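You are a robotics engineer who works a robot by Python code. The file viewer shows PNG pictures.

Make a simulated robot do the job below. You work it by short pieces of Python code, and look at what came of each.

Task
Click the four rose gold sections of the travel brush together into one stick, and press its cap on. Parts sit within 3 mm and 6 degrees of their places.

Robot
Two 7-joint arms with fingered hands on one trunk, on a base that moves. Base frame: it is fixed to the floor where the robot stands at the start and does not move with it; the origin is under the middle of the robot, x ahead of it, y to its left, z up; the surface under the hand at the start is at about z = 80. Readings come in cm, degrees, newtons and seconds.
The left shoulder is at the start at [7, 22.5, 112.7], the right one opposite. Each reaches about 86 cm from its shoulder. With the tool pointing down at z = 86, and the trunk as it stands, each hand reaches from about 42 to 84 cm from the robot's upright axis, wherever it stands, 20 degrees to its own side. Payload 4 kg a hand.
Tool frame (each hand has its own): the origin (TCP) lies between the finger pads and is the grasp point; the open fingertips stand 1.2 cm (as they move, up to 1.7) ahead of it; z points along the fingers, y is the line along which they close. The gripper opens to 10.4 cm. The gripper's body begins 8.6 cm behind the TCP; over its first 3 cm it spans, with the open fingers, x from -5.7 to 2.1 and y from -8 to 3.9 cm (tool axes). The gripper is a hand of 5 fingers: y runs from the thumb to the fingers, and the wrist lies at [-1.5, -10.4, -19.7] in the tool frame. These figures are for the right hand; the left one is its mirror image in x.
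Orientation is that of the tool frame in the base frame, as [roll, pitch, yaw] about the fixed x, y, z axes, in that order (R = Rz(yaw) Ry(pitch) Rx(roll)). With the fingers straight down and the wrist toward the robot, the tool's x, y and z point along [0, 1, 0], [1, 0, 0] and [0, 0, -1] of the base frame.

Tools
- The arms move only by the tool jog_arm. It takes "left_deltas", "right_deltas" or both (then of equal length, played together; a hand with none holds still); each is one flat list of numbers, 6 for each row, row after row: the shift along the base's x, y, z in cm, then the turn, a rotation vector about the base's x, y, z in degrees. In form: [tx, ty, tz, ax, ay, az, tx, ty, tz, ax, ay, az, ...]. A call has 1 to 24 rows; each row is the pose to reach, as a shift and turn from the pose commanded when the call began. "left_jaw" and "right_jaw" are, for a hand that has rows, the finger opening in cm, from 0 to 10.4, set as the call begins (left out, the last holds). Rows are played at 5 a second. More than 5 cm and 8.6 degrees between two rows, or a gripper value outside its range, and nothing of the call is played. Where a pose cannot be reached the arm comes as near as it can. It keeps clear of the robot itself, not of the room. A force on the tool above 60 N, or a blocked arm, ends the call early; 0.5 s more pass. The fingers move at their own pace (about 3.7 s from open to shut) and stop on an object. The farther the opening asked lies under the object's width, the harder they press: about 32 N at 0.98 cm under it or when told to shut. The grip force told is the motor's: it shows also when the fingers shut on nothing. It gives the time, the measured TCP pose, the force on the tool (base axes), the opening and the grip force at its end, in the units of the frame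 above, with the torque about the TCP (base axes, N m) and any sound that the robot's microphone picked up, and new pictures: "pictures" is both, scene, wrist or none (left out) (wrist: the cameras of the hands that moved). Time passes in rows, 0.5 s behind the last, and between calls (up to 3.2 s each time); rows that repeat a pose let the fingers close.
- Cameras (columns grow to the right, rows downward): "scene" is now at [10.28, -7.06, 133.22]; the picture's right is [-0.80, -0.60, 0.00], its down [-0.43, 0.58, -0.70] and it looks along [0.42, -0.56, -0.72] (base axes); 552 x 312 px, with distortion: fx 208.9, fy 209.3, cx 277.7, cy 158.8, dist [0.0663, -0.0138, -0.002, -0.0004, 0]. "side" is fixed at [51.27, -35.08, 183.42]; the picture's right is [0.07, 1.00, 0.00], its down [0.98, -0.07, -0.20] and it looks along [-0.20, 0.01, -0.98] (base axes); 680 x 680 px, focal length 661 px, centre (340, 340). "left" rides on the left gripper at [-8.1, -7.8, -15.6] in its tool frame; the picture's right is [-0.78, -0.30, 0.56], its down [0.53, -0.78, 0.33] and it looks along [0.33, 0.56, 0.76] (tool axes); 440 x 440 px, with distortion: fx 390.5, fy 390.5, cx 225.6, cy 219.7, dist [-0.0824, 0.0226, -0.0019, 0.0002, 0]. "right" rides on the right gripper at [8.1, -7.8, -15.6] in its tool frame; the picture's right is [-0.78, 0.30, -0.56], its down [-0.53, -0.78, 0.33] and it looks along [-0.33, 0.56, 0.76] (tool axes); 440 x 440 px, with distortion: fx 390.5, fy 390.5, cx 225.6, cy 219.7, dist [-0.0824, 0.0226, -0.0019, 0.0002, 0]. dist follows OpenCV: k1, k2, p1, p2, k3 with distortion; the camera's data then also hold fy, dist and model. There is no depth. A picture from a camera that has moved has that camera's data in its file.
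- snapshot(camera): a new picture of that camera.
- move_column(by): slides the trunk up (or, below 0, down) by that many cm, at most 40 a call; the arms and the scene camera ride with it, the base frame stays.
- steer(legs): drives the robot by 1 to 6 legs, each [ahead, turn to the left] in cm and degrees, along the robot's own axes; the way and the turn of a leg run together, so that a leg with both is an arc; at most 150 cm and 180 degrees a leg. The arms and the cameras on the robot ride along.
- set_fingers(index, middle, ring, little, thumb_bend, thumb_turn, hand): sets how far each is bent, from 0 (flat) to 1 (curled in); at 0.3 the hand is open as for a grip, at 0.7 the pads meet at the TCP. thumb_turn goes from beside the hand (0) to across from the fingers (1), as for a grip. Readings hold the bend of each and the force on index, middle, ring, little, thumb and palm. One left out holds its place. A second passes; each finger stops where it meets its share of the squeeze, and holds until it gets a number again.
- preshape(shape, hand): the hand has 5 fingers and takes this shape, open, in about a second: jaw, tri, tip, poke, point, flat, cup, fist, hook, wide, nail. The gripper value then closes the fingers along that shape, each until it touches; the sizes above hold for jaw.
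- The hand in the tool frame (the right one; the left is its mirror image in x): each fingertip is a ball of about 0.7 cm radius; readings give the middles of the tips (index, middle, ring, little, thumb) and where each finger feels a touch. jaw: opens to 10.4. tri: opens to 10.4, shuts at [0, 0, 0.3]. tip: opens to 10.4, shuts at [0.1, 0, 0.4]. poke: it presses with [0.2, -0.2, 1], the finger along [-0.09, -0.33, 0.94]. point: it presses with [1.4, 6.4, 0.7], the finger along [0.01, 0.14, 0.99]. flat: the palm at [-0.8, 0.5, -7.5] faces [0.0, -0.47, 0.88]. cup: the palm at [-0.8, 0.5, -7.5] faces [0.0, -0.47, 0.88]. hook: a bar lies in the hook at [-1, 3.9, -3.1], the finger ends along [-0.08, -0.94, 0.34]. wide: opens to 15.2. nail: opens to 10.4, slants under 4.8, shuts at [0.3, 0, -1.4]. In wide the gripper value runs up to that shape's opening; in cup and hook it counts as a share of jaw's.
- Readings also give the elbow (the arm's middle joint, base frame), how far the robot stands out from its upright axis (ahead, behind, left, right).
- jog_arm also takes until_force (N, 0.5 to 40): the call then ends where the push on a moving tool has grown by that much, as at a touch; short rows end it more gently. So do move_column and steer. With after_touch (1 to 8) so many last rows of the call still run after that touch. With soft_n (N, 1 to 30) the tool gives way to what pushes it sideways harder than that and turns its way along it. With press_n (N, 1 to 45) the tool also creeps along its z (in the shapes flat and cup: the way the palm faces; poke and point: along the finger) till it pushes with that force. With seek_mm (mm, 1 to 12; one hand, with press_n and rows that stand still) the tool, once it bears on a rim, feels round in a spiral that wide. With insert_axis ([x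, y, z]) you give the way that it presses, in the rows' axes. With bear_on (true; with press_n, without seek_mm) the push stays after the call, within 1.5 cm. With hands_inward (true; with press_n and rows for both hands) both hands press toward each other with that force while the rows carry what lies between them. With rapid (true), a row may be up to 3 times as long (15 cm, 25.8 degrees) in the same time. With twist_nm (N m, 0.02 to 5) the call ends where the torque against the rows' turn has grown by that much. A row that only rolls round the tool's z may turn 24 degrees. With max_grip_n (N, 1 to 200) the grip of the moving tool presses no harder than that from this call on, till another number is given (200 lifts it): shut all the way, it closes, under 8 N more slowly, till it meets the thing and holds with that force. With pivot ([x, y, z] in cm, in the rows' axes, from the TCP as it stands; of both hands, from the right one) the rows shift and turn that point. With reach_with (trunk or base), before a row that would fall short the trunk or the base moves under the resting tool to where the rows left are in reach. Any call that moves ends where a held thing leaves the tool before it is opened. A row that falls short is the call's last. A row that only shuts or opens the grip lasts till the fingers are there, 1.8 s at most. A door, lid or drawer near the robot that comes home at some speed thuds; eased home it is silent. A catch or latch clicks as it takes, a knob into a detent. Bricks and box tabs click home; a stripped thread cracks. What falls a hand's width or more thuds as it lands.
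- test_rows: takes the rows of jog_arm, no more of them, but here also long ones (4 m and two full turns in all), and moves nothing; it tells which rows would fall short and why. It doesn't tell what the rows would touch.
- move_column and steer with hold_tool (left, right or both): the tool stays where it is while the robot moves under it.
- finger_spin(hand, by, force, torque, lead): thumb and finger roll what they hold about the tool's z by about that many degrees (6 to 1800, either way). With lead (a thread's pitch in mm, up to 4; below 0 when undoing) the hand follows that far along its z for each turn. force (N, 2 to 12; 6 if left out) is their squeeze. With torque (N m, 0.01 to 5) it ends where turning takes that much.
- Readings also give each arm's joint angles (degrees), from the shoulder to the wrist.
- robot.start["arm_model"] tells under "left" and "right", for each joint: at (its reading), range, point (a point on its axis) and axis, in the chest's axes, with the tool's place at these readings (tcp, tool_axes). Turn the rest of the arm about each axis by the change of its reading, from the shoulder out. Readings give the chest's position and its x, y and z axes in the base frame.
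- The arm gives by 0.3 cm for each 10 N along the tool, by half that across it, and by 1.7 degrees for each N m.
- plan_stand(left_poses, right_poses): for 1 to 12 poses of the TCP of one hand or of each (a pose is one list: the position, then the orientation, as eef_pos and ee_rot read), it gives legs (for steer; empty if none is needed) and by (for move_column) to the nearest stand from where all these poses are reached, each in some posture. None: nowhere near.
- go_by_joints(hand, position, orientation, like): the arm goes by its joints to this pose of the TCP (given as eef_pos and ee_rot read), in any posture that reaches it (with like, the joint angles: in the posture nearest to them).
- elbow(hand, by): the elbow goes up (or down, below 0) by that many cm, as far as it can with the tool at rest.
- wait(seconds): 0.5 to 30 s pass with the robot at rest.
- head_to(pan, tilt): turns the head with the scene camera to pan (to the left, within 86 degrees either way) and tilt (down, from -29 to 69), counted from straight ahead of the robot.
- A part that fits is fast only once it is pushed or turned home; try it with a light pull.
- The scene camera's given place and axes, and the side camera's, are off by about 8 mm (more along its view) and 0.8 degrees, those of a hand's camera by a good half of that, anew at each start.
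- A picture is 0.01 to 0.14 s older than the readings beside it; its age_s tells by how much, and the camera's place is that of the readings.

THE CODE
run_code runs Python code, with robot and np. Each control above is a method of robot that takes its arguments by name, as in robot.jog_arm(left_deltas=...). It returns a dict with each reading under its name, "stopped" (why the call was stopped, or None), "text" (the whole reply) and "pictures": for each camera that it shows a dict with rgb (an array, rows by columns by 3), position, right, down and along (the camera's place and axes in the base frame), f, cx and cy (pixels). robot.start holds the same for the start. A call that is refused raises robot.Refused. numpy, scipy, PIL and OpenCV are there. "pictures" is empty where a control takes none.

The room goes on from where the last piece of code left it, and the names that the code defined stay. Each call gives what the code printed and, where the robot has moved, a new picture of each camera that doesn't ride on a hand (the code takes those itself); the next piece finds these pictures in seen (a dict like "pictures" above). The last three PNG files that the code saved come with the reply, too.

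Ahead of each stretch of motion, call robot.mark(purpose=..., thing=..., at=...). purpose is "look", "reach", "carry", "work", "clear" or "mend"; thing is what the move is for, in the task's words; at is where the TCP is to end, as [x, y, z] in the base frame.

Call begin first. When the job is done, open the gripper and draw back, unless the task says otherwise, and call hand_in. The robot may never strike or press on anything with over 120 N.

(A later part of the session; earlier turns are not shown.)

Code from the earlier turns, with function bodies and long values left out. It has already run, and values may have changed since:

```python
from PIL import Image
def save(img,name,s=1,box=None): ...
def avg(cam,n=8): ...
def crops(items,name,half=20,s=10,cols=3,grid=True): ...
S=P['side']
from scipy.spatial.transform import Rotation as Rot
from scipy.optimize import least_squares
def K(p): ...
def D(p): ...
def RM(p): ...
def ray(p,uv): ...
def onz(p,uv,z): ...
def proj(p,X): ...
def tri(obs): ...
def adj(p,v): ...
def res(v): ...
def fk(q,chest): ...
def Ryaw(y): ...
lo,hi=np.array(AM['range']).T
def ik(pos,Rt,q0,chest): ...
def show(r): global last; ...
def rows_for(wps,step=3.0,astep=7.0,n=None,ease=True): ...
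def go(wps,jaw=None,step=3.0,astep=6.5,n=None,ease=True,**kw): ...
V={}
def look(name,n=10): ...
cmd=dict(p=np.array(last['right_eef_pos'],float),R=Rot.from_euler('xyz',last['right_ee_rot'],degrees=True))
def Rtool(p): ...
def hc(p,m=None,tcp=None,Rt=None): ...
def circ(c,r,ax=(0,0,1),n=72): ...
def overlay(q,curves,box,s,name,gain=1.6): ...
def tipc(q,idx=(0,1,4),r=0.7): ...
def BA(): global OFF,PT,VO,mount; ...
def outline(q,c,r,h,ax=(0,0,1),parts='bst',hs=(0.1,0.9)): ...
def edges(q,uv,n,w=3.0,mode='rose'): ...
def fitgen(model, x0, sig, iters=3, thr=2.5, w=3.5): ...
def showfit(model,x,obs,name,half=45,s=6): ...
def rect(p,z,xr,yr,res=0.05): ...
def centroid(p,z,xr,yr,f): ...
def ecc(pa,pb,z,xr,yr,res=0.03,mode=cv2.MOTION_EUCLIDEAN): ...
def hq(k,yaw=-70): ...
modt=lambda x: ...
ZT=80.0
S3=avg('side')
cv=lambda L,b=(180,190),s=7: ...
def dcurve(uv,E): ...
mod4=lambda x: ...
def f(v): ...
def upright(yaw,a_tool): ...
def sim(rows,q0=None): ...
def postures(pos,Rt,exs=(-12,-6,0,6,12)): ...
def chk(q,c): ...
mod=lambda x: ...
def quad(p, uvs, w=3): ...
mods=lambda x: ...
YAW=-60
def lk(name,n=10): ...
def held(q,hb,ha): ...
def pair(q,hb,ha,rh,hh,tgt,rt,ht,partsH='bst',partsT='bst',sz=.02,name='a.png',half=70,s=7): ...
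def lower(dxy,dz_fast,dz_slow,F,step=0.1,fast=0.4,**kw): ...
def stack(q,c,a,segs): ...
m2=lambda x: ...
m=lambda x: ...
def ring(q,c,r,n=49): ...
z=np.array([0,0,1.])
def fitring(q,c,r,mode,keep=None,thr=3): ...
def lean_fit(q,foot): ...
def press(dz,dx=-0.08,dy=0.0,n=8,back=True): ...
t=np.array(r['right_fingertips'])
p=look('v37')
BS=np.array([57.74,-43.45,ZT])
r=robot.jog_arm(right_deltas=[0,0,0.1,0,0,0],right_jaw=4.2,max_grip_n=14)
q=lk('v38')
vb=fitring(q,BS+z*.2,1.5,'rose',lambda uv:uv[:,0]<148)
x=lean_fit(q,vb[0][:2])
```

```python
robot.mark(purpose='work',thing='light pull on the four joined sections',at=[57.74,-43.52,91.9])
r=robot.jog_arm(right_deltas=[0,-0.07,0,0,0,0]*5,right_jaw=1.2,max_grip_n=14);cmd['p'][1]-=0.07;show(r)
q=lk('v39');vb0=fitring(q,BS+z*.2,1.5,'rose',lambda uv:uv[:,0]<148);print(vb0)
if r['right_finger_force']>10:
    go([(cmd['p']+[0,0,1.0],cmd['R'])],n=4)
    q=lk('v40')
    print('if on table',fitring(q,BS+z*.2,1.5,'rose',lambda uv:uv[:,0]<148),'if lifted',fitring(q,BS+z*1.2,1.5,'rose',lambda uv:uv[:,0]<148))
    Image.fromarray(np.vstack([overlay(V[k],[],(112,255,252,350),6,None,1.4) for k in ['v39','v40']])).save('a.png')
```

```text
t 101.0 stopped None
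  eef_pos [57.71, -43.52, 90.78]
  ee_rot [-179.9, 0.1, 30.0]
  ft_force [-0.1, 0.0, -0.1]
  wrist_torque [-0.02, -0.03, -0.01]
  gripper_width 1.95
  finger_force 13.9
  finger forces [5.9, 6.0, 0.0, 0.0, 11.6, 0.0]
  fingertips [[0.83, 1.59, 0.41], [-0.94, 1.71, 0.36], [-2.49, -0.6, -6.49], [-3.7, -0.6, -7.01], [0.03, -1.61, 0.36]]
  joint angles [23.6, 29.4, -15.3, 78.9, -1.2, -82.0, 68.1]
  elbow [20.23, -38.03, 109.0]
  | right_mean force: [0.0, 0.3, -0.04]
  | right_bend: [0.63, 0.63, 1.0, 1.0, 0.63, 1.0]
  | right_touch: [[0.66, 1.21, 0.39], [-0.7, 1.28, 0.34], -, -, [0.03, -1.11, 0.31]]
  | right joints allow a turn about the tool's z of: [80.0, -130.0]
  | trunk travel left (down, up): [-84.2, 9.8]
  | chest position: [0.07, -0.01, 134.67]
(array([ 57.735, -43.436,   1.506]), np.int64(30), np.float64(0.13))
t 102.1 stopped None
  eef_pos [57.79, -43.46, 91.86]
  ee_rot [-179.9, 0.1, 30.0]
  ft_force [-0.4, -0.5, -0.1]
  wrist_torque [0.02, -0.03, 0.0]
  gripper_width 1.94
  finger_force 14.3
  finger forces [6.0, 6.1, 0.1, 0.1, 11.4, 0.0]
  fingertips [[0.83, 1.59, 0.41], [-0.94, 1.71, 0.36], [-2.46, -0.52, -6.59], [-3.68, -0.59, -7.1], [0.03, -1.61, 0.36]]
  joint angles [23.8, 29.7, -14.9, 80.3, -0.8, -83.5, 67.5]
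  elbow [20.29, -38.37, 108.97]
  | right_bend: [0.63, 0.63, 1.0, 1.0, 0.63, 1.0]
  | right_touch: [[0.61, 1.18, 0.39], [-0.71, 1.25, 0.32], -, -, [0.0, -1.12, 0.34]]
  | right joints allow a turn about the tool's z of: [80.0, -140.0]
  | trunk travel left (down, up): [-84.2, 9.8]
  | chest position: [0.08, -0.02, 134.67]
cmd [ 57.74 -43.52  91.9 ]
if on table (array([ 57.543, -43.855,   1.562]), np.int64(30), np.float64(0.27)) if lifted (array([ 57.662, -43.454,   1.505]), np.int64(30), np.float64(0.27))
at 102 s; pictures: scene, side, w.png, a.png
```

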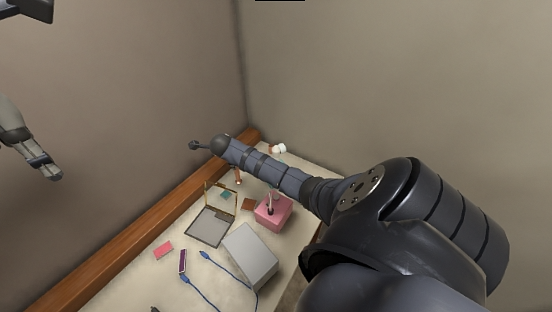

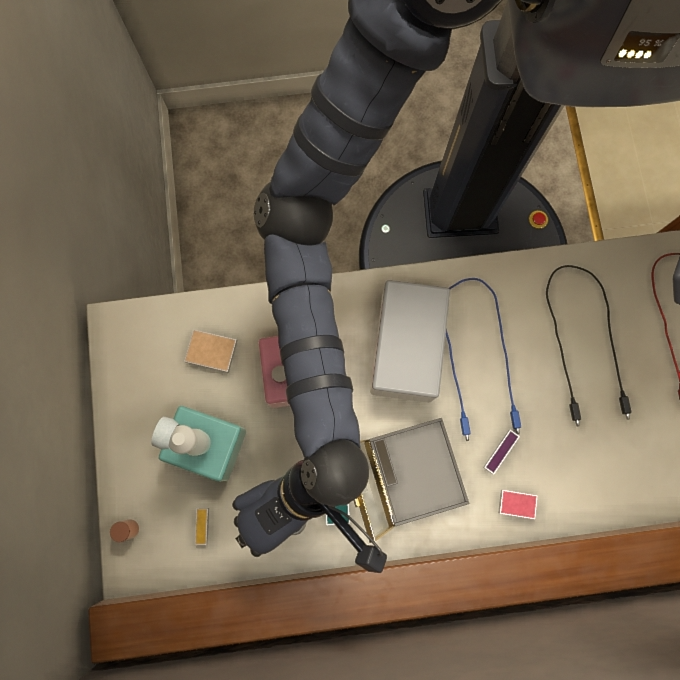

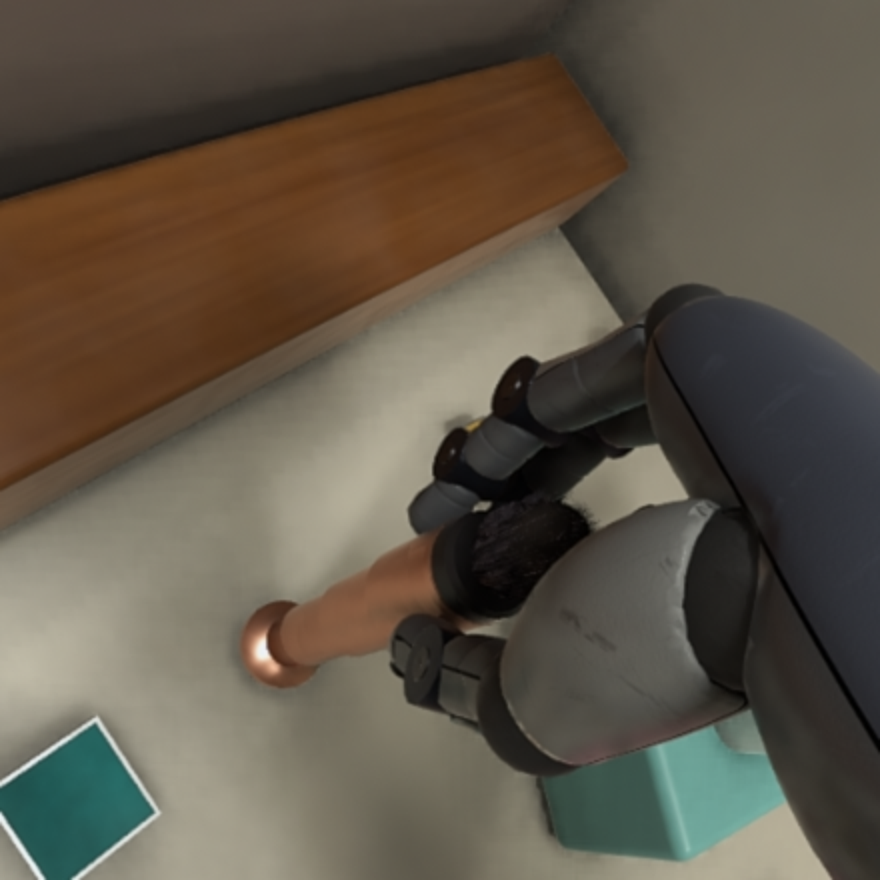

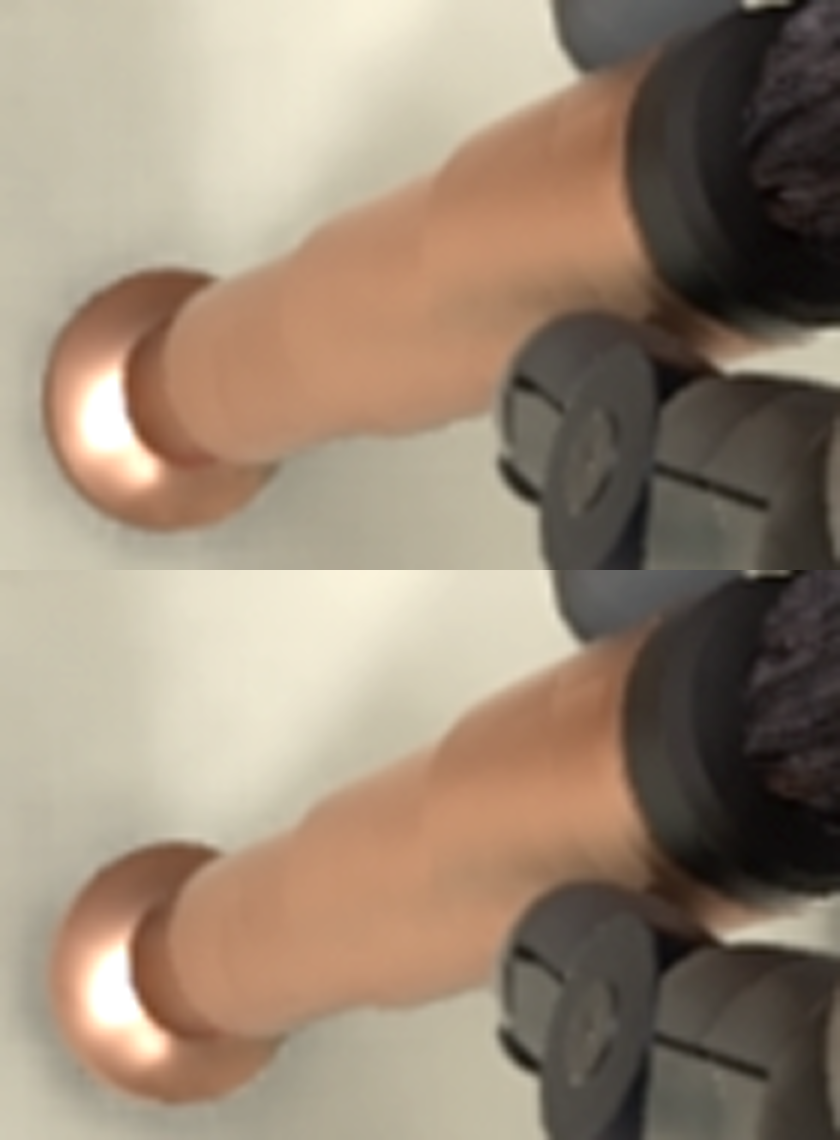

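```python
robot.mark(purpose='carry',thing='stand the joined stick back on the table',at=[57.74,-43.52,90.9])
r=lower((0,0),0.7,0.6,1.5,step=0.1,fast=0.35)
robot.mark(purpose='clear',thing='joined stick',at=[57.74,-43.52,98.5])
r=robot.jog_arm(right_deltas=[0.]*6*4,right_jaw=4.6);print(r['right_gripper_width'])
go([((57.74,-43.52,98.5),YAW)],step=2)
q=lk('v41')
vb=fitring(q,BS+z*.2,1.5,'rose',lambda uv:uv[:,0]<proj(q,BS)[0,0]+8);print(vb)
x=lean_fit(q,vb[0][:2])
Sa=adj(avg('side'),np.r_[VO['S']['position']-S['position'],np.degrees(Rot.from_matrix(RM(VO['S']).T@RM(S)).as_rotvec())])
print('far table corner',onz(hq('v38'),(285,108),80),'near',PT['Corner'])
q38=hq('v38')
for uv in [(232,210),(262,179),(338,158)]:
    o,d=ray(q38,uv);o=q38['Rt'].T@(o-q38['T']);d=q38['Rt'].T@d;print([ (o+d*(xx-o[0])/d[0]).round(1) for xx in (1.5,2.0)])
save(S3['rgb'],'b.png',4,(130,60,260,310))
```

```text
t 104.1 stopped stopped in row 7 (right hand): the force on the tool changed by as much as was asked; the commanded pose now lies on the row's line, as far along as the tool got
  eef_pos [57.74, -43.41, 90.84]
  ee_rot [-179.9, 0.1, 30.0]
  ft_force [-0.8, 0.8, 0.6]
  wrist_torque [-0.03, -0.03, 0.02]
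  gripper_width 1.88
  finger_force 14.3
  finger forces [5.6, 6.2, 0.0, 0.0, 11.3, 0.1]
  fingertips [[0.87, 1.51, 0.45], [-0.94, 1.71, 0.36], [-2.6, -0.44, -6.53], [-3.68, -0.59, -7.1], [-0.07, -1.54, 0.28]]
  joint angles [23.6, 29.2, -15.1, 78.8, -1.4, -82.0, 68.0]
  elbow [20.63, -38.01, 108.65]
  | right_bend: [0.63, 0.63, 1.0, 1.0, 0.63, 1.0]
  | right_touch: [[0.59, 1.14, 0.42], [-0.66, 1.39, 0.3], -, -, [-0.08, -1.09, 0.22]]
  | right joints allow a turn about the tool's z of: [80.0, -130.0]
  | trunk travel left (down, up): [-84.2, 9.8]
  | chest position: [0.07, -0.01, 134.67]
  | stopped in row 7 (right hand): the force on the tool changed by as much as was asked; the commanded pose now lies on the row's line, as far along as the tool got
4.59
t 107.8 stopped None
  eef_pos [57.65, -43.57, 98.46]
  ee_rot [-179.9, 0.1, 30.0]
  ft_force [0.7, -0.6, 0.1]
  wrist_torque [-0.02, -0.01, 0.0]
  gripper_width 4.59
  finger_force 0.1
  finger forces [0.0, 0.0, 0.1, 0.0, 0.0, 0.1]
  fingertips [[0.81, 2.97, 0.39], [-0.86, 3.02, 0.42], [-2.5, -0.71, -5.52], [-3.69, -0.73, -6.23], [0.0, -3.07, 0.29]]
  joint angles [26.6, 31.6, -12.5, 88.1, 1.3, -93.2, 63.5]
  elbow [21.38, -39.55, 110.21]
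  | right_bend: [0.53, 0.53, 0.95, 0.96, 0.52, 1.0]
  | right joints allow a turn about the tool's z of: [90.0, -150.0]
  | trunk travel left (down, up): [-84.2, 9.8]
  | chest position: [0.07, -0.01, 134.67]
cmd [ 57.74 -43.52  98.5 ]
(array([ 57.831, -43.542,   1.491]), np.int64(30), np.float64(0.14))
fit [ 57.86  -43.345  82.078  -0.012  -0.036] sd [0.015 0.039 0.123 0.002 0.003] rms px 0.46 n 86
far table corner [ 67.91  -71.637  80.   ] near [ 22.078 -74.127  80.102]
[array([ 1.5,  3.7, -0.8]), array([ 2. ,  2.8, -1.9])]
[array([ 1.5,  4.7, -2.8]), array([ 2. ,  3.8, -3.8])]
[array([ 1.5,  2.8, -8. ]), array([ 2. ,  2. , -8.5])]
at 108 s; pictures: scene, side, w.png, a.png, b.png
```

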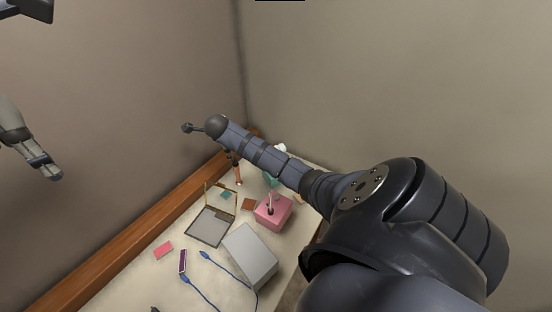

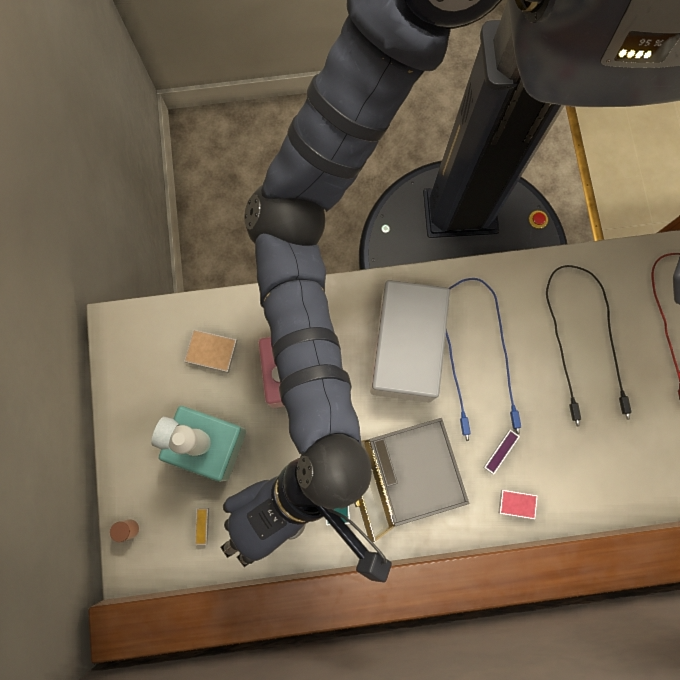

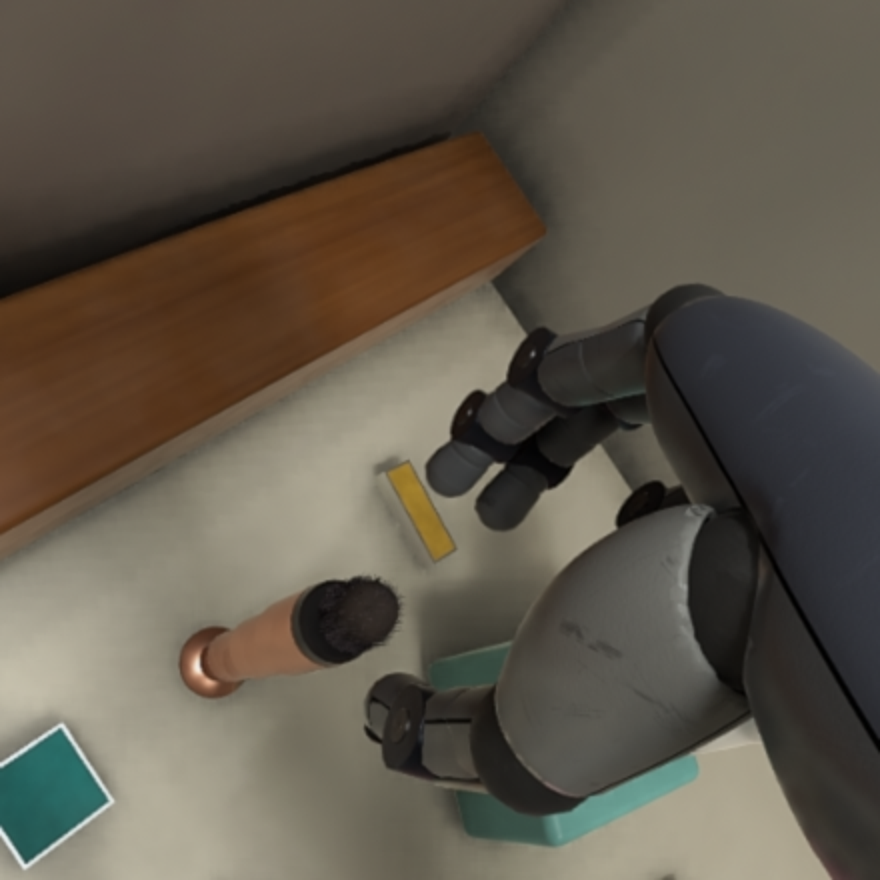

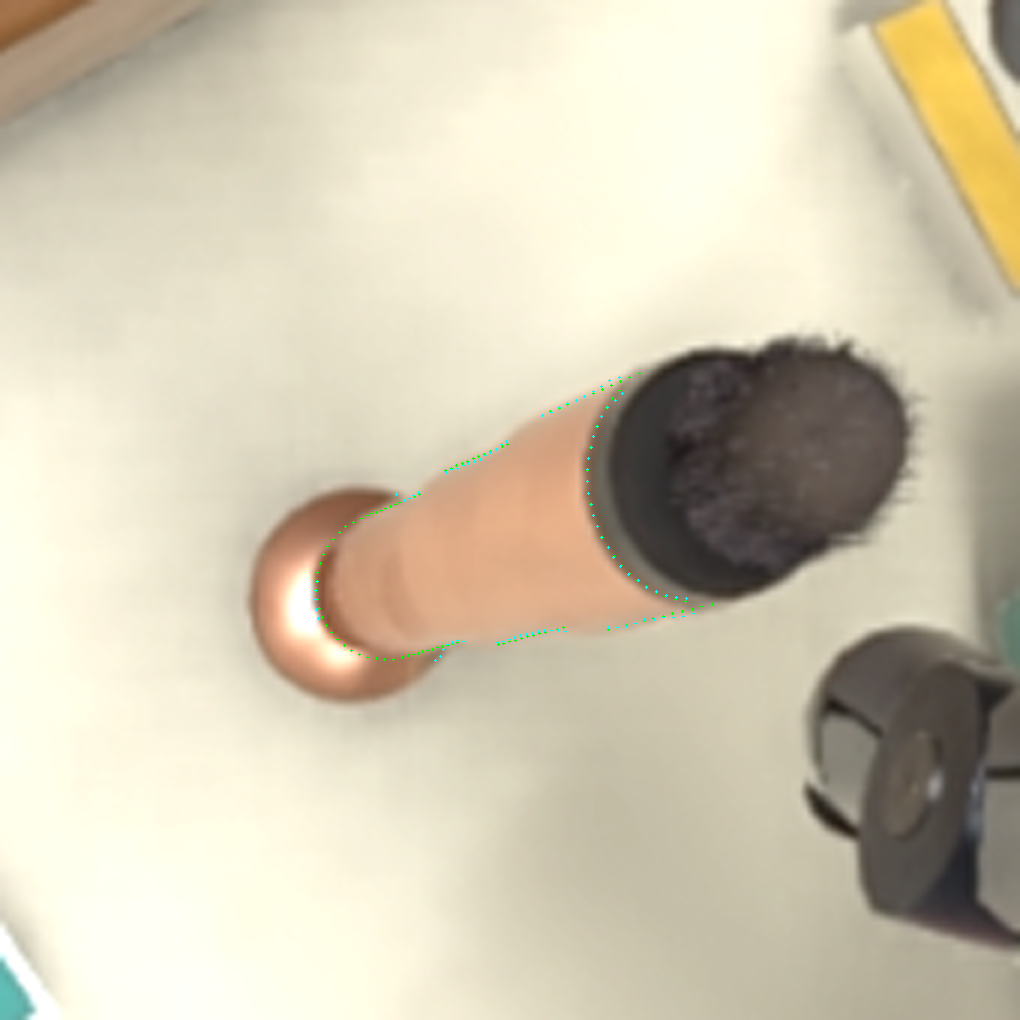

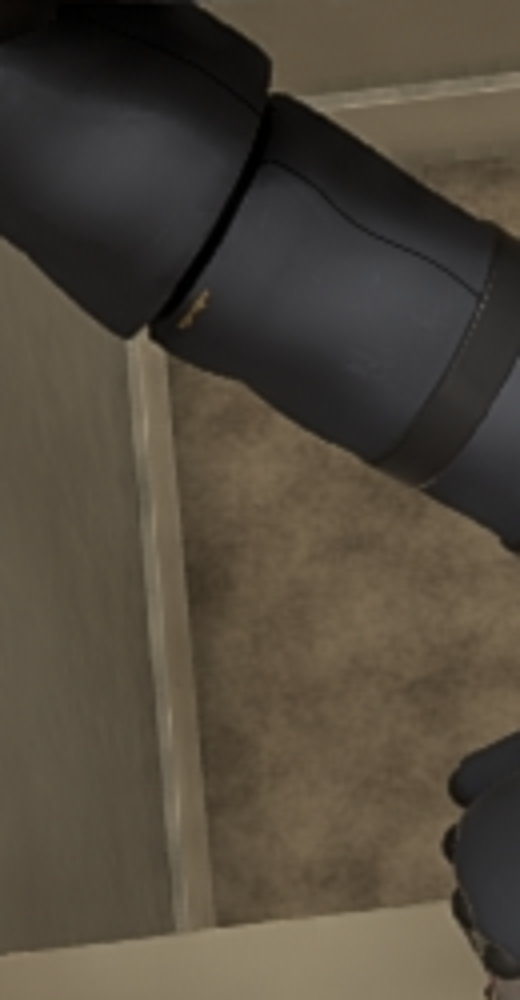

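```python
BS=np.array([57.79,-43.53,ZT])
a_,b_=onz(Sa,(172.3,150),0),onz(Sa,(183.5,291),0);print(a_,b_,'baseboard face at x=58:',b_[1]+(58-b_[0])*0.0543)
def vplane(p,uv):
    o,d=ray(p,uv);n=np.array([-d[1],d[0]]);n/=np.linalg.norm(n);return n,n@o[:2]
A=[vplane(q,(262,26)),vplane(VO['C'],(243,45)),vplane(hq('v35'),(262,28)),vplane(VO['v0'],(432,160))]
print('room corner',np.linalg.lstsq(np.array([a[0] for a in A]),np.array([a[1] for a in A]),rcond=None)[:2])
# cap from side camera
mc=lambda x:[(Sa,(x[0],x[1],ZT),x[2],x[3],(0,0,1),'bs')]
xc,obs=fitgen(mc,[57.85,-67.3,1.45,4.9],[1,1,.2,.01],thr=1.5,w=3)
print('cap top ring',fitring(Sa,np.array([57.85,-67.3,84.9]),1.45,'rose',lambda uv:uv[:,0]<121))
print('white head',[onz(Sa,uv,97.5) for uv in [(152,438),(163,417),(178,424),(168,448)]])
def Rcap(yaw,tilt): return Ryaw(yaw)*Rot.from_rotvec(np.radians([-tilt,0,0]))
print(Rcap(-90,10).apply([-1.5,-10.4,-19.7]))
def segd(a,b,c,d):
    t=np.linspace(0,1,60);A=a+np.outer(t,b-a);B=np.array(c)+np.outer(t,np.array(d)-c);return np.linalg.norm(A[:,None]-B[None],axis=2).min()
def clear(el,wr):
    return dict(white=round(segd(el,wr,(46,-55,87),(46,-55,98.3))-1.9,1),head=round(segd(el,wr,(45.5,-56,97.5),(44.8,-57.5,97.5))-2.5,1),rod=round(segd(el,wr,(34.8,-36.7,88),(34.8,-36.7,100))-.6,1),stick=round(segd(el,wr,(57.8,-43.5,80),(57.8,-43.5,94.5))-1.3,1))
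def swivel(pos,Rt,dz,ez):
    ch=np.array(last['chest position'])+[0,0,dz]
    def f(q):
        p,Rm,ps=fk(q,ch);return np.r_[(p-pos),Rot.from_matrix(Rm@Rt.T).as_rotvec()*30,(ps[3][2]-ez)*.02]
    s=least_squares(f,[35,50,-30,60,20,-70,60.],bounds=(lo,hi));ps=fk(s.x,ch)[2]
    return s.x.round(0),ps[3].round(0),ps[5].round(0),clear(ps[3],ps[5]),clear(ps[4],ps[5])['white'],round(np.abs(s.fun[:6]).max(),2)
for yaw,tilt in [(-90,6),(-100,6)]:
  for dz in [-8,-12,-16]:
    for ez in [110,116,122]:
        print(yaw,tilt,dz,swivel(np.array([57.85,-67.3,83.8]),Rcap(yaw,tilt).as_matrix(),dz,ez))
```

```text
[-46.738 -78.645   0.   ] [ -2.453 -76.145   0.   ] baseboard face at x=58: -72.86252201187268
room corner (array([ 77.314, -73.467]), array([1.866]))
fit [ 57.874 -67.334   1.372   4.9  ] sd [0.012 0.025 0.014 0.01 ] rms px 0.19 n 49
cap top ring (array([ 57.861, -67.275,   1.425]), np.int64(27), np.float64(0.08))
white head [array([ 45.517, -58.936,  97.5  ]), array([ 42.87 , -57.464,  97.5  ]), array([ 43.916, -55.513,  97.5  ]), array([ 46.946, -56.87 ,  97.5  ])]
[-1.5   13.663 17.595]
-90 6 -8 (array([ 54.,  28.,  19.,  19., -42., -58.,  74.]), array([ 31., -39., 111.]), array([ 56., -55., 102.]), {'white': np.float64(6.7), 'head': np.float64(7.4), 'rod': np.float64(10.1), 'stick': np.float64(12.3)}, np.float64(6.3), np.float64(0.0))
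-90 6 -8 (array([  69.,   39., -118.,   19.,   75.,  -53.,   94.]), array([ 32., -42., 116.]), array([ 56., -55., 102.]), {'white': np.float64(7.2), 'head': np.float64(7.8), 'rod': np.float64(14.8), 'stick': np.float64(12.6)}, np.float64(7.3), np.float64(0.0))
-90 6 -8 (array([  73.,   36., -147.,   19.,  101.,  -49.,   94.]), array([ 33., -41., 117.]), array([ 56., -55., 102.]), {'white': np.float64(7.5), 'head': np.float64(8.1), 'rod': np.float64(15.2), 'stick': np.float64(12.6)}, np.float64(7.7), np.float64(0.01))
-90 6 -12 (array([ 56.,  45., -53.,  34.,  23., -70.,  87.]), array([ 28., -45., 110.]), array([ 56., -55., 102.]), {'white': np.float64(5.4), 'head': np.float64(6.0), 'rod': np.float64(12.6), 'stick': np.float64(12.6)}, np.float64(5.0), np.float64(0.0))
-90 6 -12 (array([  76.,   46., -116.,   34.,   67.,  -59.,   99.]), array([ 30., -45., 116.]), array([ 56., -55., 102.]), {'white': np.float64(6.8), 'head': np.float64(7.4), 'rod': np.float64(16.1), 'stick': np.float64(12.6)}, np.float64(6.8), np.float64(0.0))
-90 6 -12 (array([  84.,   41., -147.,   34.,   91.,  -51.,  101.]), array([ 32., -43., 118.]), array([ 56., -55., 102.]), {'white': np.float64(7.5), 'head': np.float64(8.1), 'rod': np.float64(16.9), 'stick': np.float64(12.6)}, np.float64(7.7), np.float64(0.0))
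-90 6 -16 (array([ 65.,  52., -74.,  42.,  38., -72.,  92.]), array([ 27., -47., 110.]), array([ 56., -55., 102.]), {'white': np.float64(5.1), 'head': np.float64(5.7), 'rod': np.float64(14.2), 'stick': np.float64(12.6)}, np.float64(4.8), np.float64(0.0))
-90 6 -16 (array([  86.,   49., -128.,   42.,   72.,  -60.,  101.]), array([ 30., -46., 116.]), array([ 56., -55., 102.]), {'white': np.float64(6.7), 'head': np.float64(7.3), 'rod': np.float64(16.7), 'stick': np.float64(12.6)}, np.float64(6.8), np.float64(0.0))
-90 6 -16 (array([  92.,   45., -147.,   42.,   86.,  -55.,  102.]), array([ 31., -45., 118.]), array([ 56., -55., 102.]), {'white': np.float64(7.2), 'head': np.float64(7.8), 'rod': np.float64(17.1), 'stick': np.float64(12.6)}, np.float64(7.4), np.float64(0.0))
-100 6 -8 (array([ 60.,  30., -11.,   7., -21., -61.,  89.]), array([ 33., -39., 114.]), array([ 57., -54., 103.]), {'white': np.float64(8.1), 'head': np.float64(8.8), 'rod': np.float64(12.8), 'stick': np.float64(12.0)}, np.float64(7.7), np.float64(0.77))
-100 6 -8 (array([ 61.,  30., -12.,   7., -20., -61.,  89.]), array([ 33., -39., 114.]), array([ 57., -54., 103.]), {'white': np.float64(8.1), 'head': np.float64(8.8), 'rod': np.float64(12.8), 'stick': np.float64(12.0)}, np.float64(7.7), np.float64(0.77))
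-100 6 -8 (array([ 61.,  30., -10.,   7., -21., -61.,  89.]), array([ 33., -39., 114.]), array([ 57., -54., 103.]), {'white': np.float64(8.2), 'head': np.float64(8.8), 'rod': np.float64(12.8), 'stick': np.float64(12.0)}, np.float64(7.7), np.float64(0.77))
-100 6 -12 (array([ 62.,  29.,  15.,  11., -44., -66.,  83.]), array([ 33., -39., 111.]), array([ 59., -55., 102.]), {'white': np.float64(7.8), 'head': np.float64(8.5), 'rod': np.float64(10.4), 'stick': np.float64(11.8)}, np.float64(7.4), np.float64(0.0))
-100 6 -12 (array([ 67.,  30.,  12.,   3., -45., -63.,  86.]), array([ 34., -39., 113.]), array([ 59., -55., 102.]), {'white': np.float64(8.3), 'head': np.float64(8.9), 'rod': np.float64(12.4), 'stick': np.float64(12.0)}, np.float64(7.9), np.float64(0.01))
-100 6 -12 (array([ 67.,  30.,  12.,   2., -45., -62.,  86.]), array([ 34., -39., 114.]), array([ 59., -55., 102.]), {'white': np.float64(8.3), 'head': np.float64(9.0), 'rod': np.float64(12.6), 'stick': np.float64(12.0)}, np.float64(7.9), np.float64(0.02))
-100 6 -16 (array([ 68.,  45., -76.,  29.,  39., -75.,  95.]), array([ 30., -44., 110.]), array([ 59., -55., 102.]), {'white': np.float64(6.3), 'head': np.float64(7.0), 'rod': np.float64(12.1), 'stick': np.float64(12.2)}, np.float64(5.9), np.float64(0.0))
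-100 6 -16 (array([  86.,   39., -147.,   29.,   96.,  -61.,  101.]), array([ 33., -43., 115.]), array([ 59., -55., 102.]), {'white': np.float64(8.1), 'head': np.float64(8.8), 'rod': np.float64(14.9), 'stick': np.float64(12.3)}, np.float64(8.4), np.float64(0.0))
-100 6 -16 (array([  86.,   39., -147.,   29.,   96.,  -61.,  101.]), array([ 33., -43., 115.]), array([ 59., -55., 102.]), {'white': np.float64(8.2), 'head': np.float64(8.8), 'rod': np.float64(15.0), 'stick': np.float64(12.3)}, np.float64(8.4), np.float64(0.0))
at 108 s; pictures: none, as the robot has not moved
```

```python
CP=np.array([57.87,-67.3,ZT]);RC=Rcap(-90,4.5)
cmd['R']=Rot.from_matrix(hc(V['v41'])['Rt'])
wps=[((57.9,-55,100.4),Rcap(-78,2.5)),((57.87,-67.0,101),RC)]
t_=robot.test_rows(right_deltas=list(map(float,rows_for(wps).ravel())))['text'];print(t_)
if t_.startswith('every'):
    robot.mark(purpose='reach',thing='cap',at=[57.87,-67.3,83.8])
    go(wps,jaw=4.8)
    r=robot.move_column(by=-10);show(r);cmd['p'][2]-=10
    q=lk('v42')
    def armclear():
        wr=np.array(last['right_eef_pos'])+Rot.from_euler('xyz',last['right_ee_rot'],degrees=True).apply([-1.5,-10.4,-19.7]);return clear(np.array(last['right_elbow']),wr)
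    print(armclear())
    mcap=lambda x:[(q,(x[0],x[1],ZT),x[2],4.9,(0,0,1),'bs')]
    xc,obs=fitgen(mcap,[57.87,-67.3,1.425],[1,1,.1],w=6,thr=1.5);showfit(mcap,xc,obs,'a.png',60,6)
    for hh in [4.7,4.9,5.1]: print(hh,fitring(q,np.r_[xc[:2],ZT+hh],1.425,'rose',lambda uv:uv[:,0]>proj(q,np.r_[xc[:2],ZT+hh])[0,0],thr=1.5))
```

```text
every row is in reach
right fingertips at the last pose, as now bent (base frame): [[58.6, -70.0, 100.8], [56.9, -70.0, 100.8], [55.3, -65.8, 106.4], [54.1, -65.7, 107.1], [57.8, -63.9, 100.4]]
t 110.5 stopped None
  eef_pos [57.88, -66.99, 101.05]
  ee_rot [175.5, 0.0, -0.2]
  ft_force [0.4, 0.4, 0.4]
  wrist_torque [0.0, 0.0, 0.01]
  gripper_width 4.75
  finger_force 0.2
  finger forces [0.0, 0.0, 0.0, 0.0, 0.0, 0.0]
  fingertips [[0.84, 3.13, 0.44], [-0.89, 3.05, 0.38], [-2.5, -0.71, -5.52], [-3.69, -0.73, -6.23], [0.02, -3.19, 0.2]]
  joint angles [48.4, 38.0, -8.3, 43.3, -7.8, -79.8, 70.3]
  elbow [28.19, -42.67, 118.51]
  | right_bend: [0.52, 0.52, 0.95, 0.96, 0.52, 1.0]
  | right joints allow a turn about the tool's z of: [20.0, -100.0]
  | trunk travel left (down, up): [-84.2, 9.8]
  | chest position: [0.09, -0.05, 134.68]
cmd [ 57.87 -67.   101.  ]
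t 112.2 stopped None
  eef_pos [57.83, -67.04, 91.05]
  ee_rot [175.4, 0.0, -0.2]
  ft_force [0.5, -0.2, -0.3]
  wrist_torque [0.01, 0.03, 0.04]
  gripper_width 4.75
  finger_force 0.1
  finger forces [0.0, 0.0, 0.0, 0.0, 0.0, 0.0]
  fingertips [[0.84, 3.13, 0.44], [-0.89, 3.05, 0.38], [-2.5, -0.71, -5.52], [-3.69, -0.73, -6.23], [0.02, -3.19, 0.2]]
  joint angles [48.5, 38.5, -9.6, 43.5, -6.7, -79.9, 70.7]
  elbow [27.61, -42.9, 108.75]
  | right_bend: [0.52, 0.52, 0.95, 0.96, 0.52, 1.0]
  | trunk travel left (down, up): [-74.2, 19.8]
  | chest position: [-0.12, -0.1, 124.72]
{'white': np.float64(10.0), 'head': np.float64(10.5), 'rod': np.float64(11.7), 'stick': np.float64(17.6)}
fit [ 58.031 -67.123   1.396] sd [0.009 0.01  0.007] rms px 0.22 n 49
4.7 (array([ 58.065, -67.092,   1.42 ]), np.int64(23), np.float64(0.06))
4.9 (array([ 58.138, -67.007,   1.406]), np.int64(23), np.float64(0.06))
5.1 (array([ 58.207, -66.925,   1.389]), np.int64(21), np.float64(0.05))
at 112 s; pictures: scene, side, w.png, a.png
```

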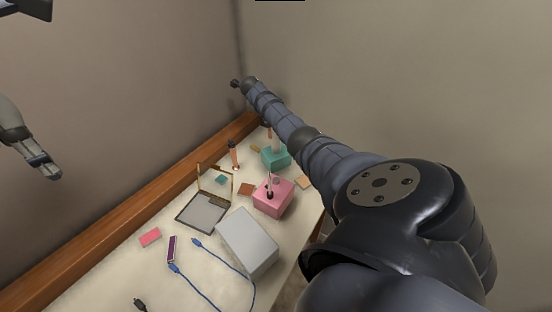

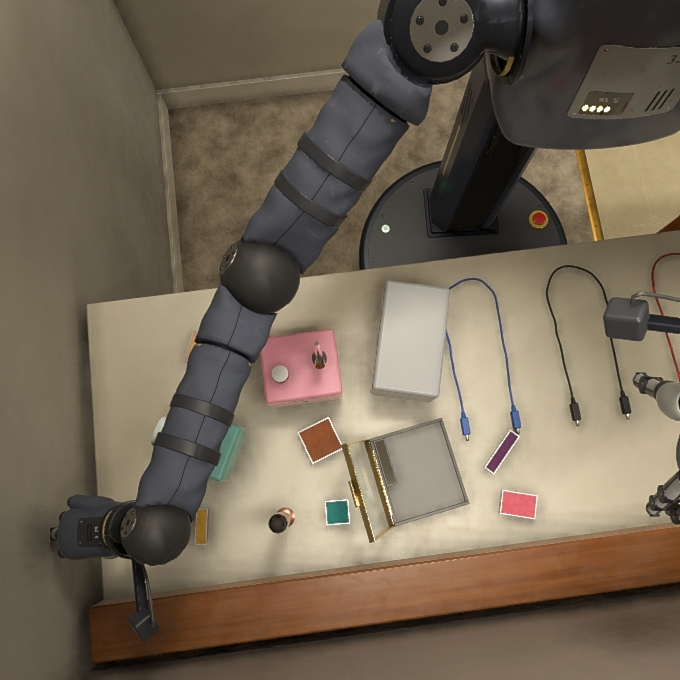

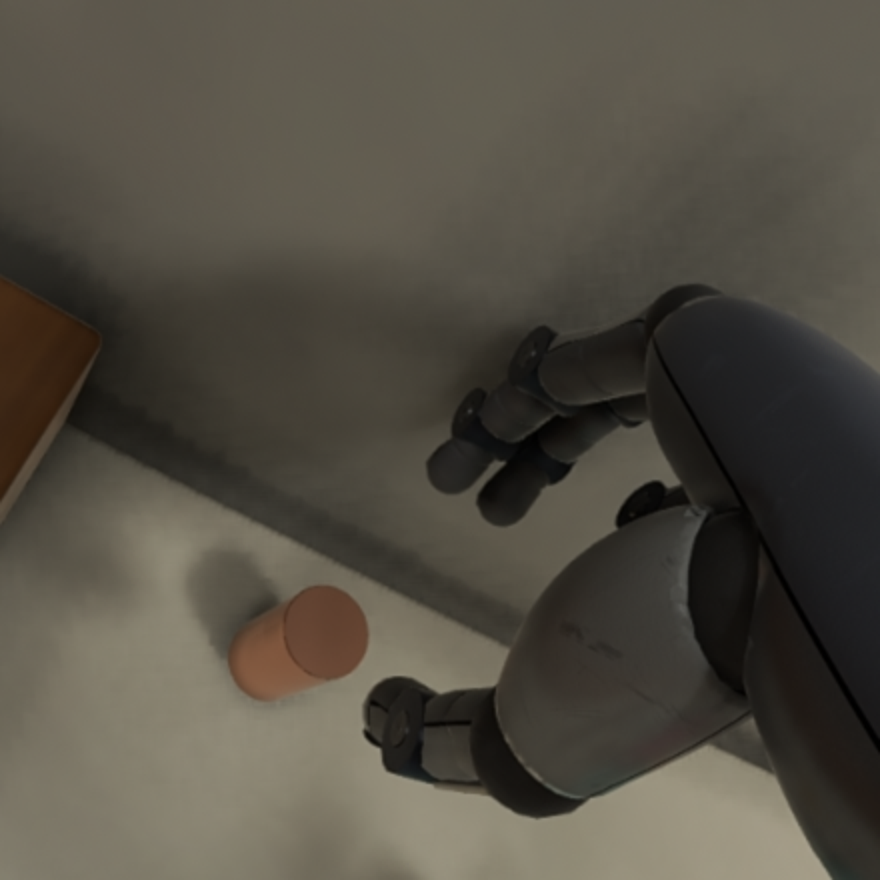

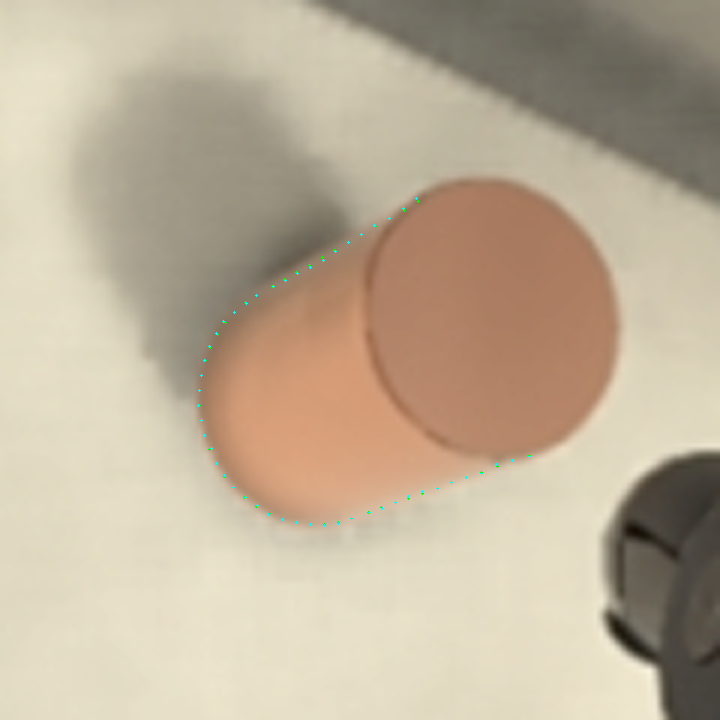

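```python
CP=np.array([58.04,-67.11,ZT]);wps=[(CP+[0,0.03,7.5],RC),(CP+[0,0.03,3.9],RC)]
rows=rows_for(wps,step=1.5);s_=sim(rows);print(s_)
ps=fk(s_[0],np.array(last['chest position']))[2];wr=wps[-1][0]+RC.apply([-1.5,-10.4,-19.7]);cl=clear(ps[4],wr);print(cl,clear(ps[3],wr))
t_=robot.test_rows(right_deltas=list(map(float,rows.ravel())))['text'];print(t_)
if t_.startswith('every') and min(cl.values())>5.0:
    go(wps,step=1.5);print(armclear())
    q=lk('v43')
    mcap=lambda x:[(q,(x[0],x[1],ZT),x[2],4.65,(0,0,1),'bs')]
    xc,obs=fitgen(mcap,np.r_[CP[:2],1.42],[1,1,.1],w=6,thr=1.5);showfit(mcap,xc,obs,'a.png',60,6)
    for hh in [4.5,4.7]: print(hh,fitring(q,np.r_[xc[:2],ZT+hh],1.425,'rose',lambda uv:uv[:,0]>proj(q,np.r_[xc[:2],ZT+hh])[0,0],thr=1.5))
```

```text
(array([ 52.,  34., -12.,  25., -10., -66.,  76.]), array([ 30., -41., 109.]), array([ 57., -55., 103.]))
{'white': np.float64(5.5), 'head': np.float64(6.2), 'rod': np.float64(10.7), 'stick': np.float64(12.7)} {'white': np.float64(6.1), 'head': np.float64(6.8), 'rod': np.float64(9.8), 'stick': np.float64(12.8)}
every row is in reach
right fingertips at the last pose, as now bent (base frame): [[58.8, -70.2, 83.7], [57.0, -70.2, 83.7], [55.5, -66.0, 89.3], [54.3, -65.8, 90.0], [58.0, -64.0, 83.3]]
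t 114.0 stopped None
  eef_pos [58.01, -67.14, 83.82]
  ee_rot [175.4, 0.0, -0.2]
  ft_force [-0.3, 0.2, 0.0]
  wrist_torque [-0.03, 0.0, -0.02]
  gripper_width 4.75
  finger_force 0.1
  finger forces [0.0, 0.1, 0.1, 0.0, 0.0, 0.0]
  fingertips [[0.84, 3.13, 0.44], [-0.89, 3.05, 0.38], [-2.5, -0.71, -5.52], [-3.69, -0.73, -6.23], [0.02, -3.19, 0.2]]
  joint angles [51.5, 34.5, -11.6, 26.3, -10.1, -66.4, 76.0]
  elbow [29.47, -40.73, 109.05]
  | right_bend: [0.52, 0.52, 0.95, 0.96, 0.52, 1.0]
  | right joints allow a turn about the tool's z of: [0.0, -90.0]
  | trunk travel left (down, up): [-74.2, 19.8]
  | chest position: [0.03, 0.06, 124.77]
cmd [ 58.04 -67.08  83.9 ]
{'white': np.float64(5.9), 'head': np.float64(6.6), 'rod': np.float64(9.7), 'stick': np.float64(12.7)}
fit [ 57.942 -67.2     1.417] sd [0.007 0.008 0.005] rms px 0.21 n 49
4.5 (array([ 57.934, -67.231,   1.479]), np.int64(24), np.float64(0.29))
4.7 (array([ 58.041, -67.11 ,   1.454]), np.int64(22), np.float64(0.2))
at 114 s; pictures: scene, side, w.png, a.png
```

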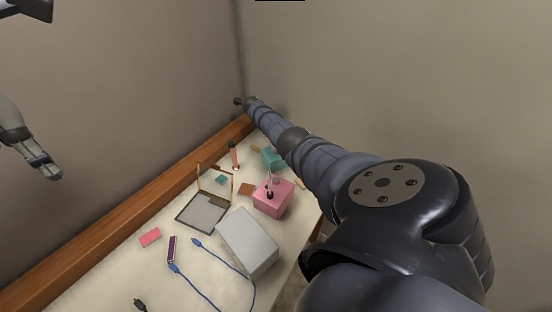

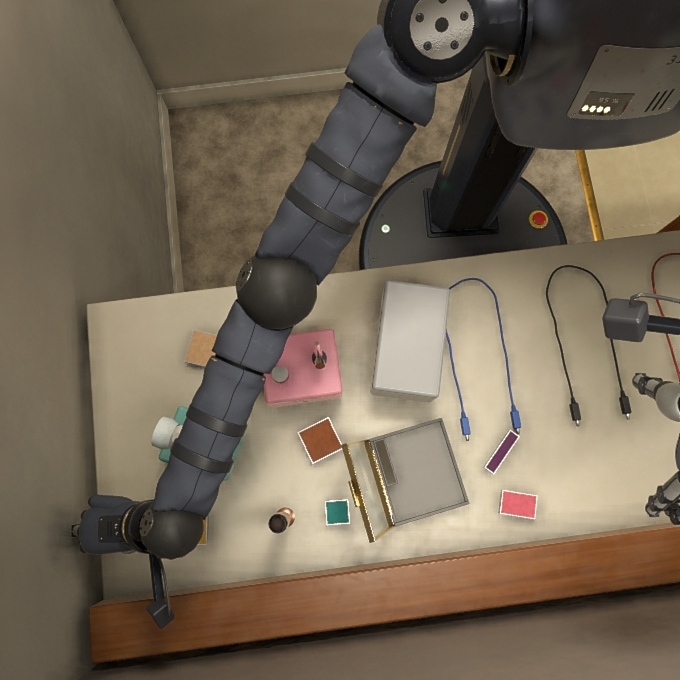

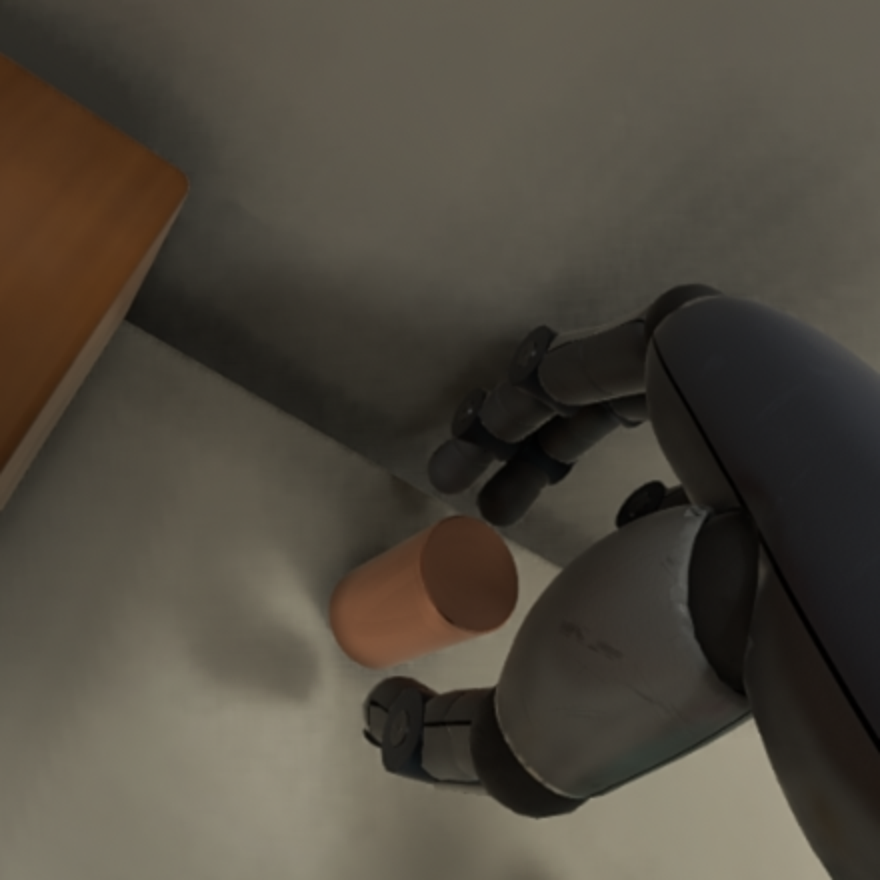

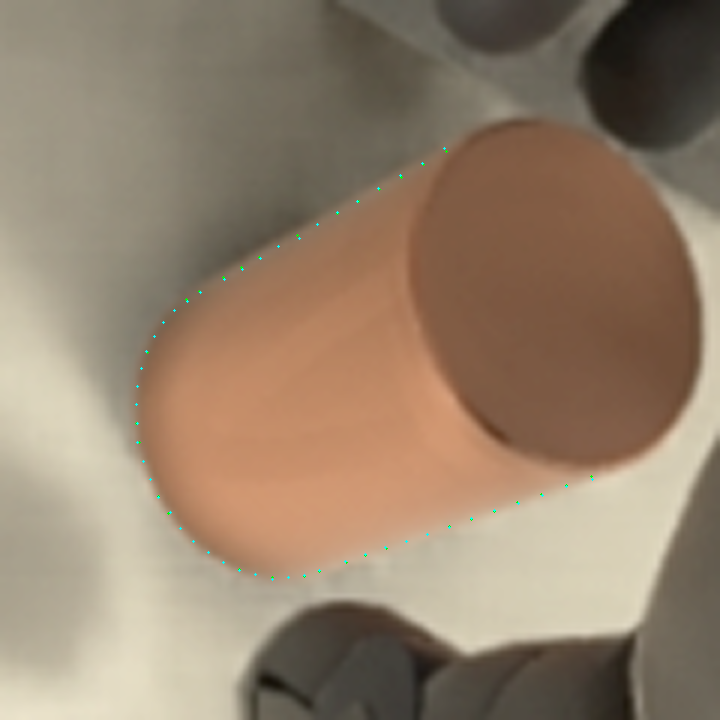

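```python
cmd['p'][2]=83.83
r=robot.jog_arm(right_deltas=[-0.06,-0.08,0,0,0,0]*6,right_jaw=1.3,max_grip_n=18);cmd['p']+=[-0.06,-0.08,0];show(r)
q=lk('v44')
_ol=outline
def outline(q,c,r,h,ax=(0,0,1),parts='bst',hs=(0.1,0.9)):
    uv,n,lab=_ol(q,c,r,h,ax,parts.replace('f',''),hs)
    if 'f' in parts:
        ax=np.array(ax,float);ax/=np.linalg.norm(ax);c=np.array(c,float)
        d=q['position']-c;d=d-ax*(d@ax);a=d/np.linalg.norm(d);b=np.cross(ax,a);t=np.pi+np.linspace(-1.5,1.5,25)
        u2=proj(q,c+ax*h+r*(np.outer(np.cos(t),a)+np.outer(np.sin(t),b)));g=np.gradient(u2,axis=0);n2=np.c_[-g[:,1],g[:,0]];n2/=np.linalg.norm(n2,axis=1)[:,None]
        n2*=np.sign(n2[12]@(u2[12]-proj(q,c+ax*h)[0]))
        uv=np.vstack([uv,u2]);n=np.vstack([n,n2]);lab=np.r_[lab,['f']*25]
    return uv,n,lab
V['v43']['cmd'][2]=83.83;q43=hq('v43')
xc,obs=fitgen(lambda x:[(q43,(x[0],x[1],ZT),x[2],x[3],(0,0,1),'bsf')],[57.97,-67.17,1.42,4.6],[1,1,.1,.5],thr=1.5)
RCAP,HCAP=xc[2:4]
mh=lambda x:[(q,x[:3],RCAP,HCAP,(x[3],x[4],1),'bsf')]
x,obs=fitgen(mh,[xc[0],xc[1],ZT,0,0],[1,1,.02,.1,.1],w=6,thr=1.5);showfit(mh,x,obs,'a.png',60,6)
HB=q['Rt'].T@(x[:3]-q['T']);HA=q['Rt'].T@[x[3],x[4],1];HA/=np.linalg.norm(HA);print(HB,HA)
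```

```text
t 115.6 stopped None
  eef_pos [57.85, -67.1, 83.83]
  ee_rot [175.4, 0.0, -0.2]
  ft_force [0.1, 0.6, -0.3]
  wrist_torque [0.01, 0.01, -0.01]
  gripper_width 2.07
  finger_force 18.4
  finger forces [7.4, 7.0, 0.1, 0.0, 15.8, 0.0]
  fingertips [[0.92, 1.7, 0.3], [-1.02, 1.7, 0.34], [-2.51, -0.75, -6.26], [-3.6, -0.75, -6.86], [-0.05, -1.74, 0.22]]
  joint angles [51.4, 34.6, -11.5, 26.3, -10.1, -66.3, 75.9]
  elbow [29.75, -40.95, 109.01]
  | right_mean force: [0.07, 0.05, 0.29]
  | right_bend: [0.63, 0.62, 1.0, 1.0, 0.61, 1.0]
  | right_touch: [[0.73, 1.25, 0.31], [-0.67, 1.29, 0.3], -, -, [-0.02, -1.29, 0.25]]
  | right joints allow a turn about the tool's z of: [0.0, -90.0]
  | trunk travel left (down, up): [-74.2, 19.8]
  | chest position: [0.03, 0.06, 124.77]
fit [ 57.971 -67.17    1.414   4.593] sd [0.007 0.008 0.005 0.018] rms px 0.23 n 74
fit [ 58.015 -67.241  80.009  -0.031  -0.01 ] sd [0.01  0.011 0.022 0.004 0.004] rms px 0.29 n 65
[ 0.035 -0.219  3.816] [-0.031  0.088 -0.996]
at 116 s; pictures: scene, side, w.png, a.png
```

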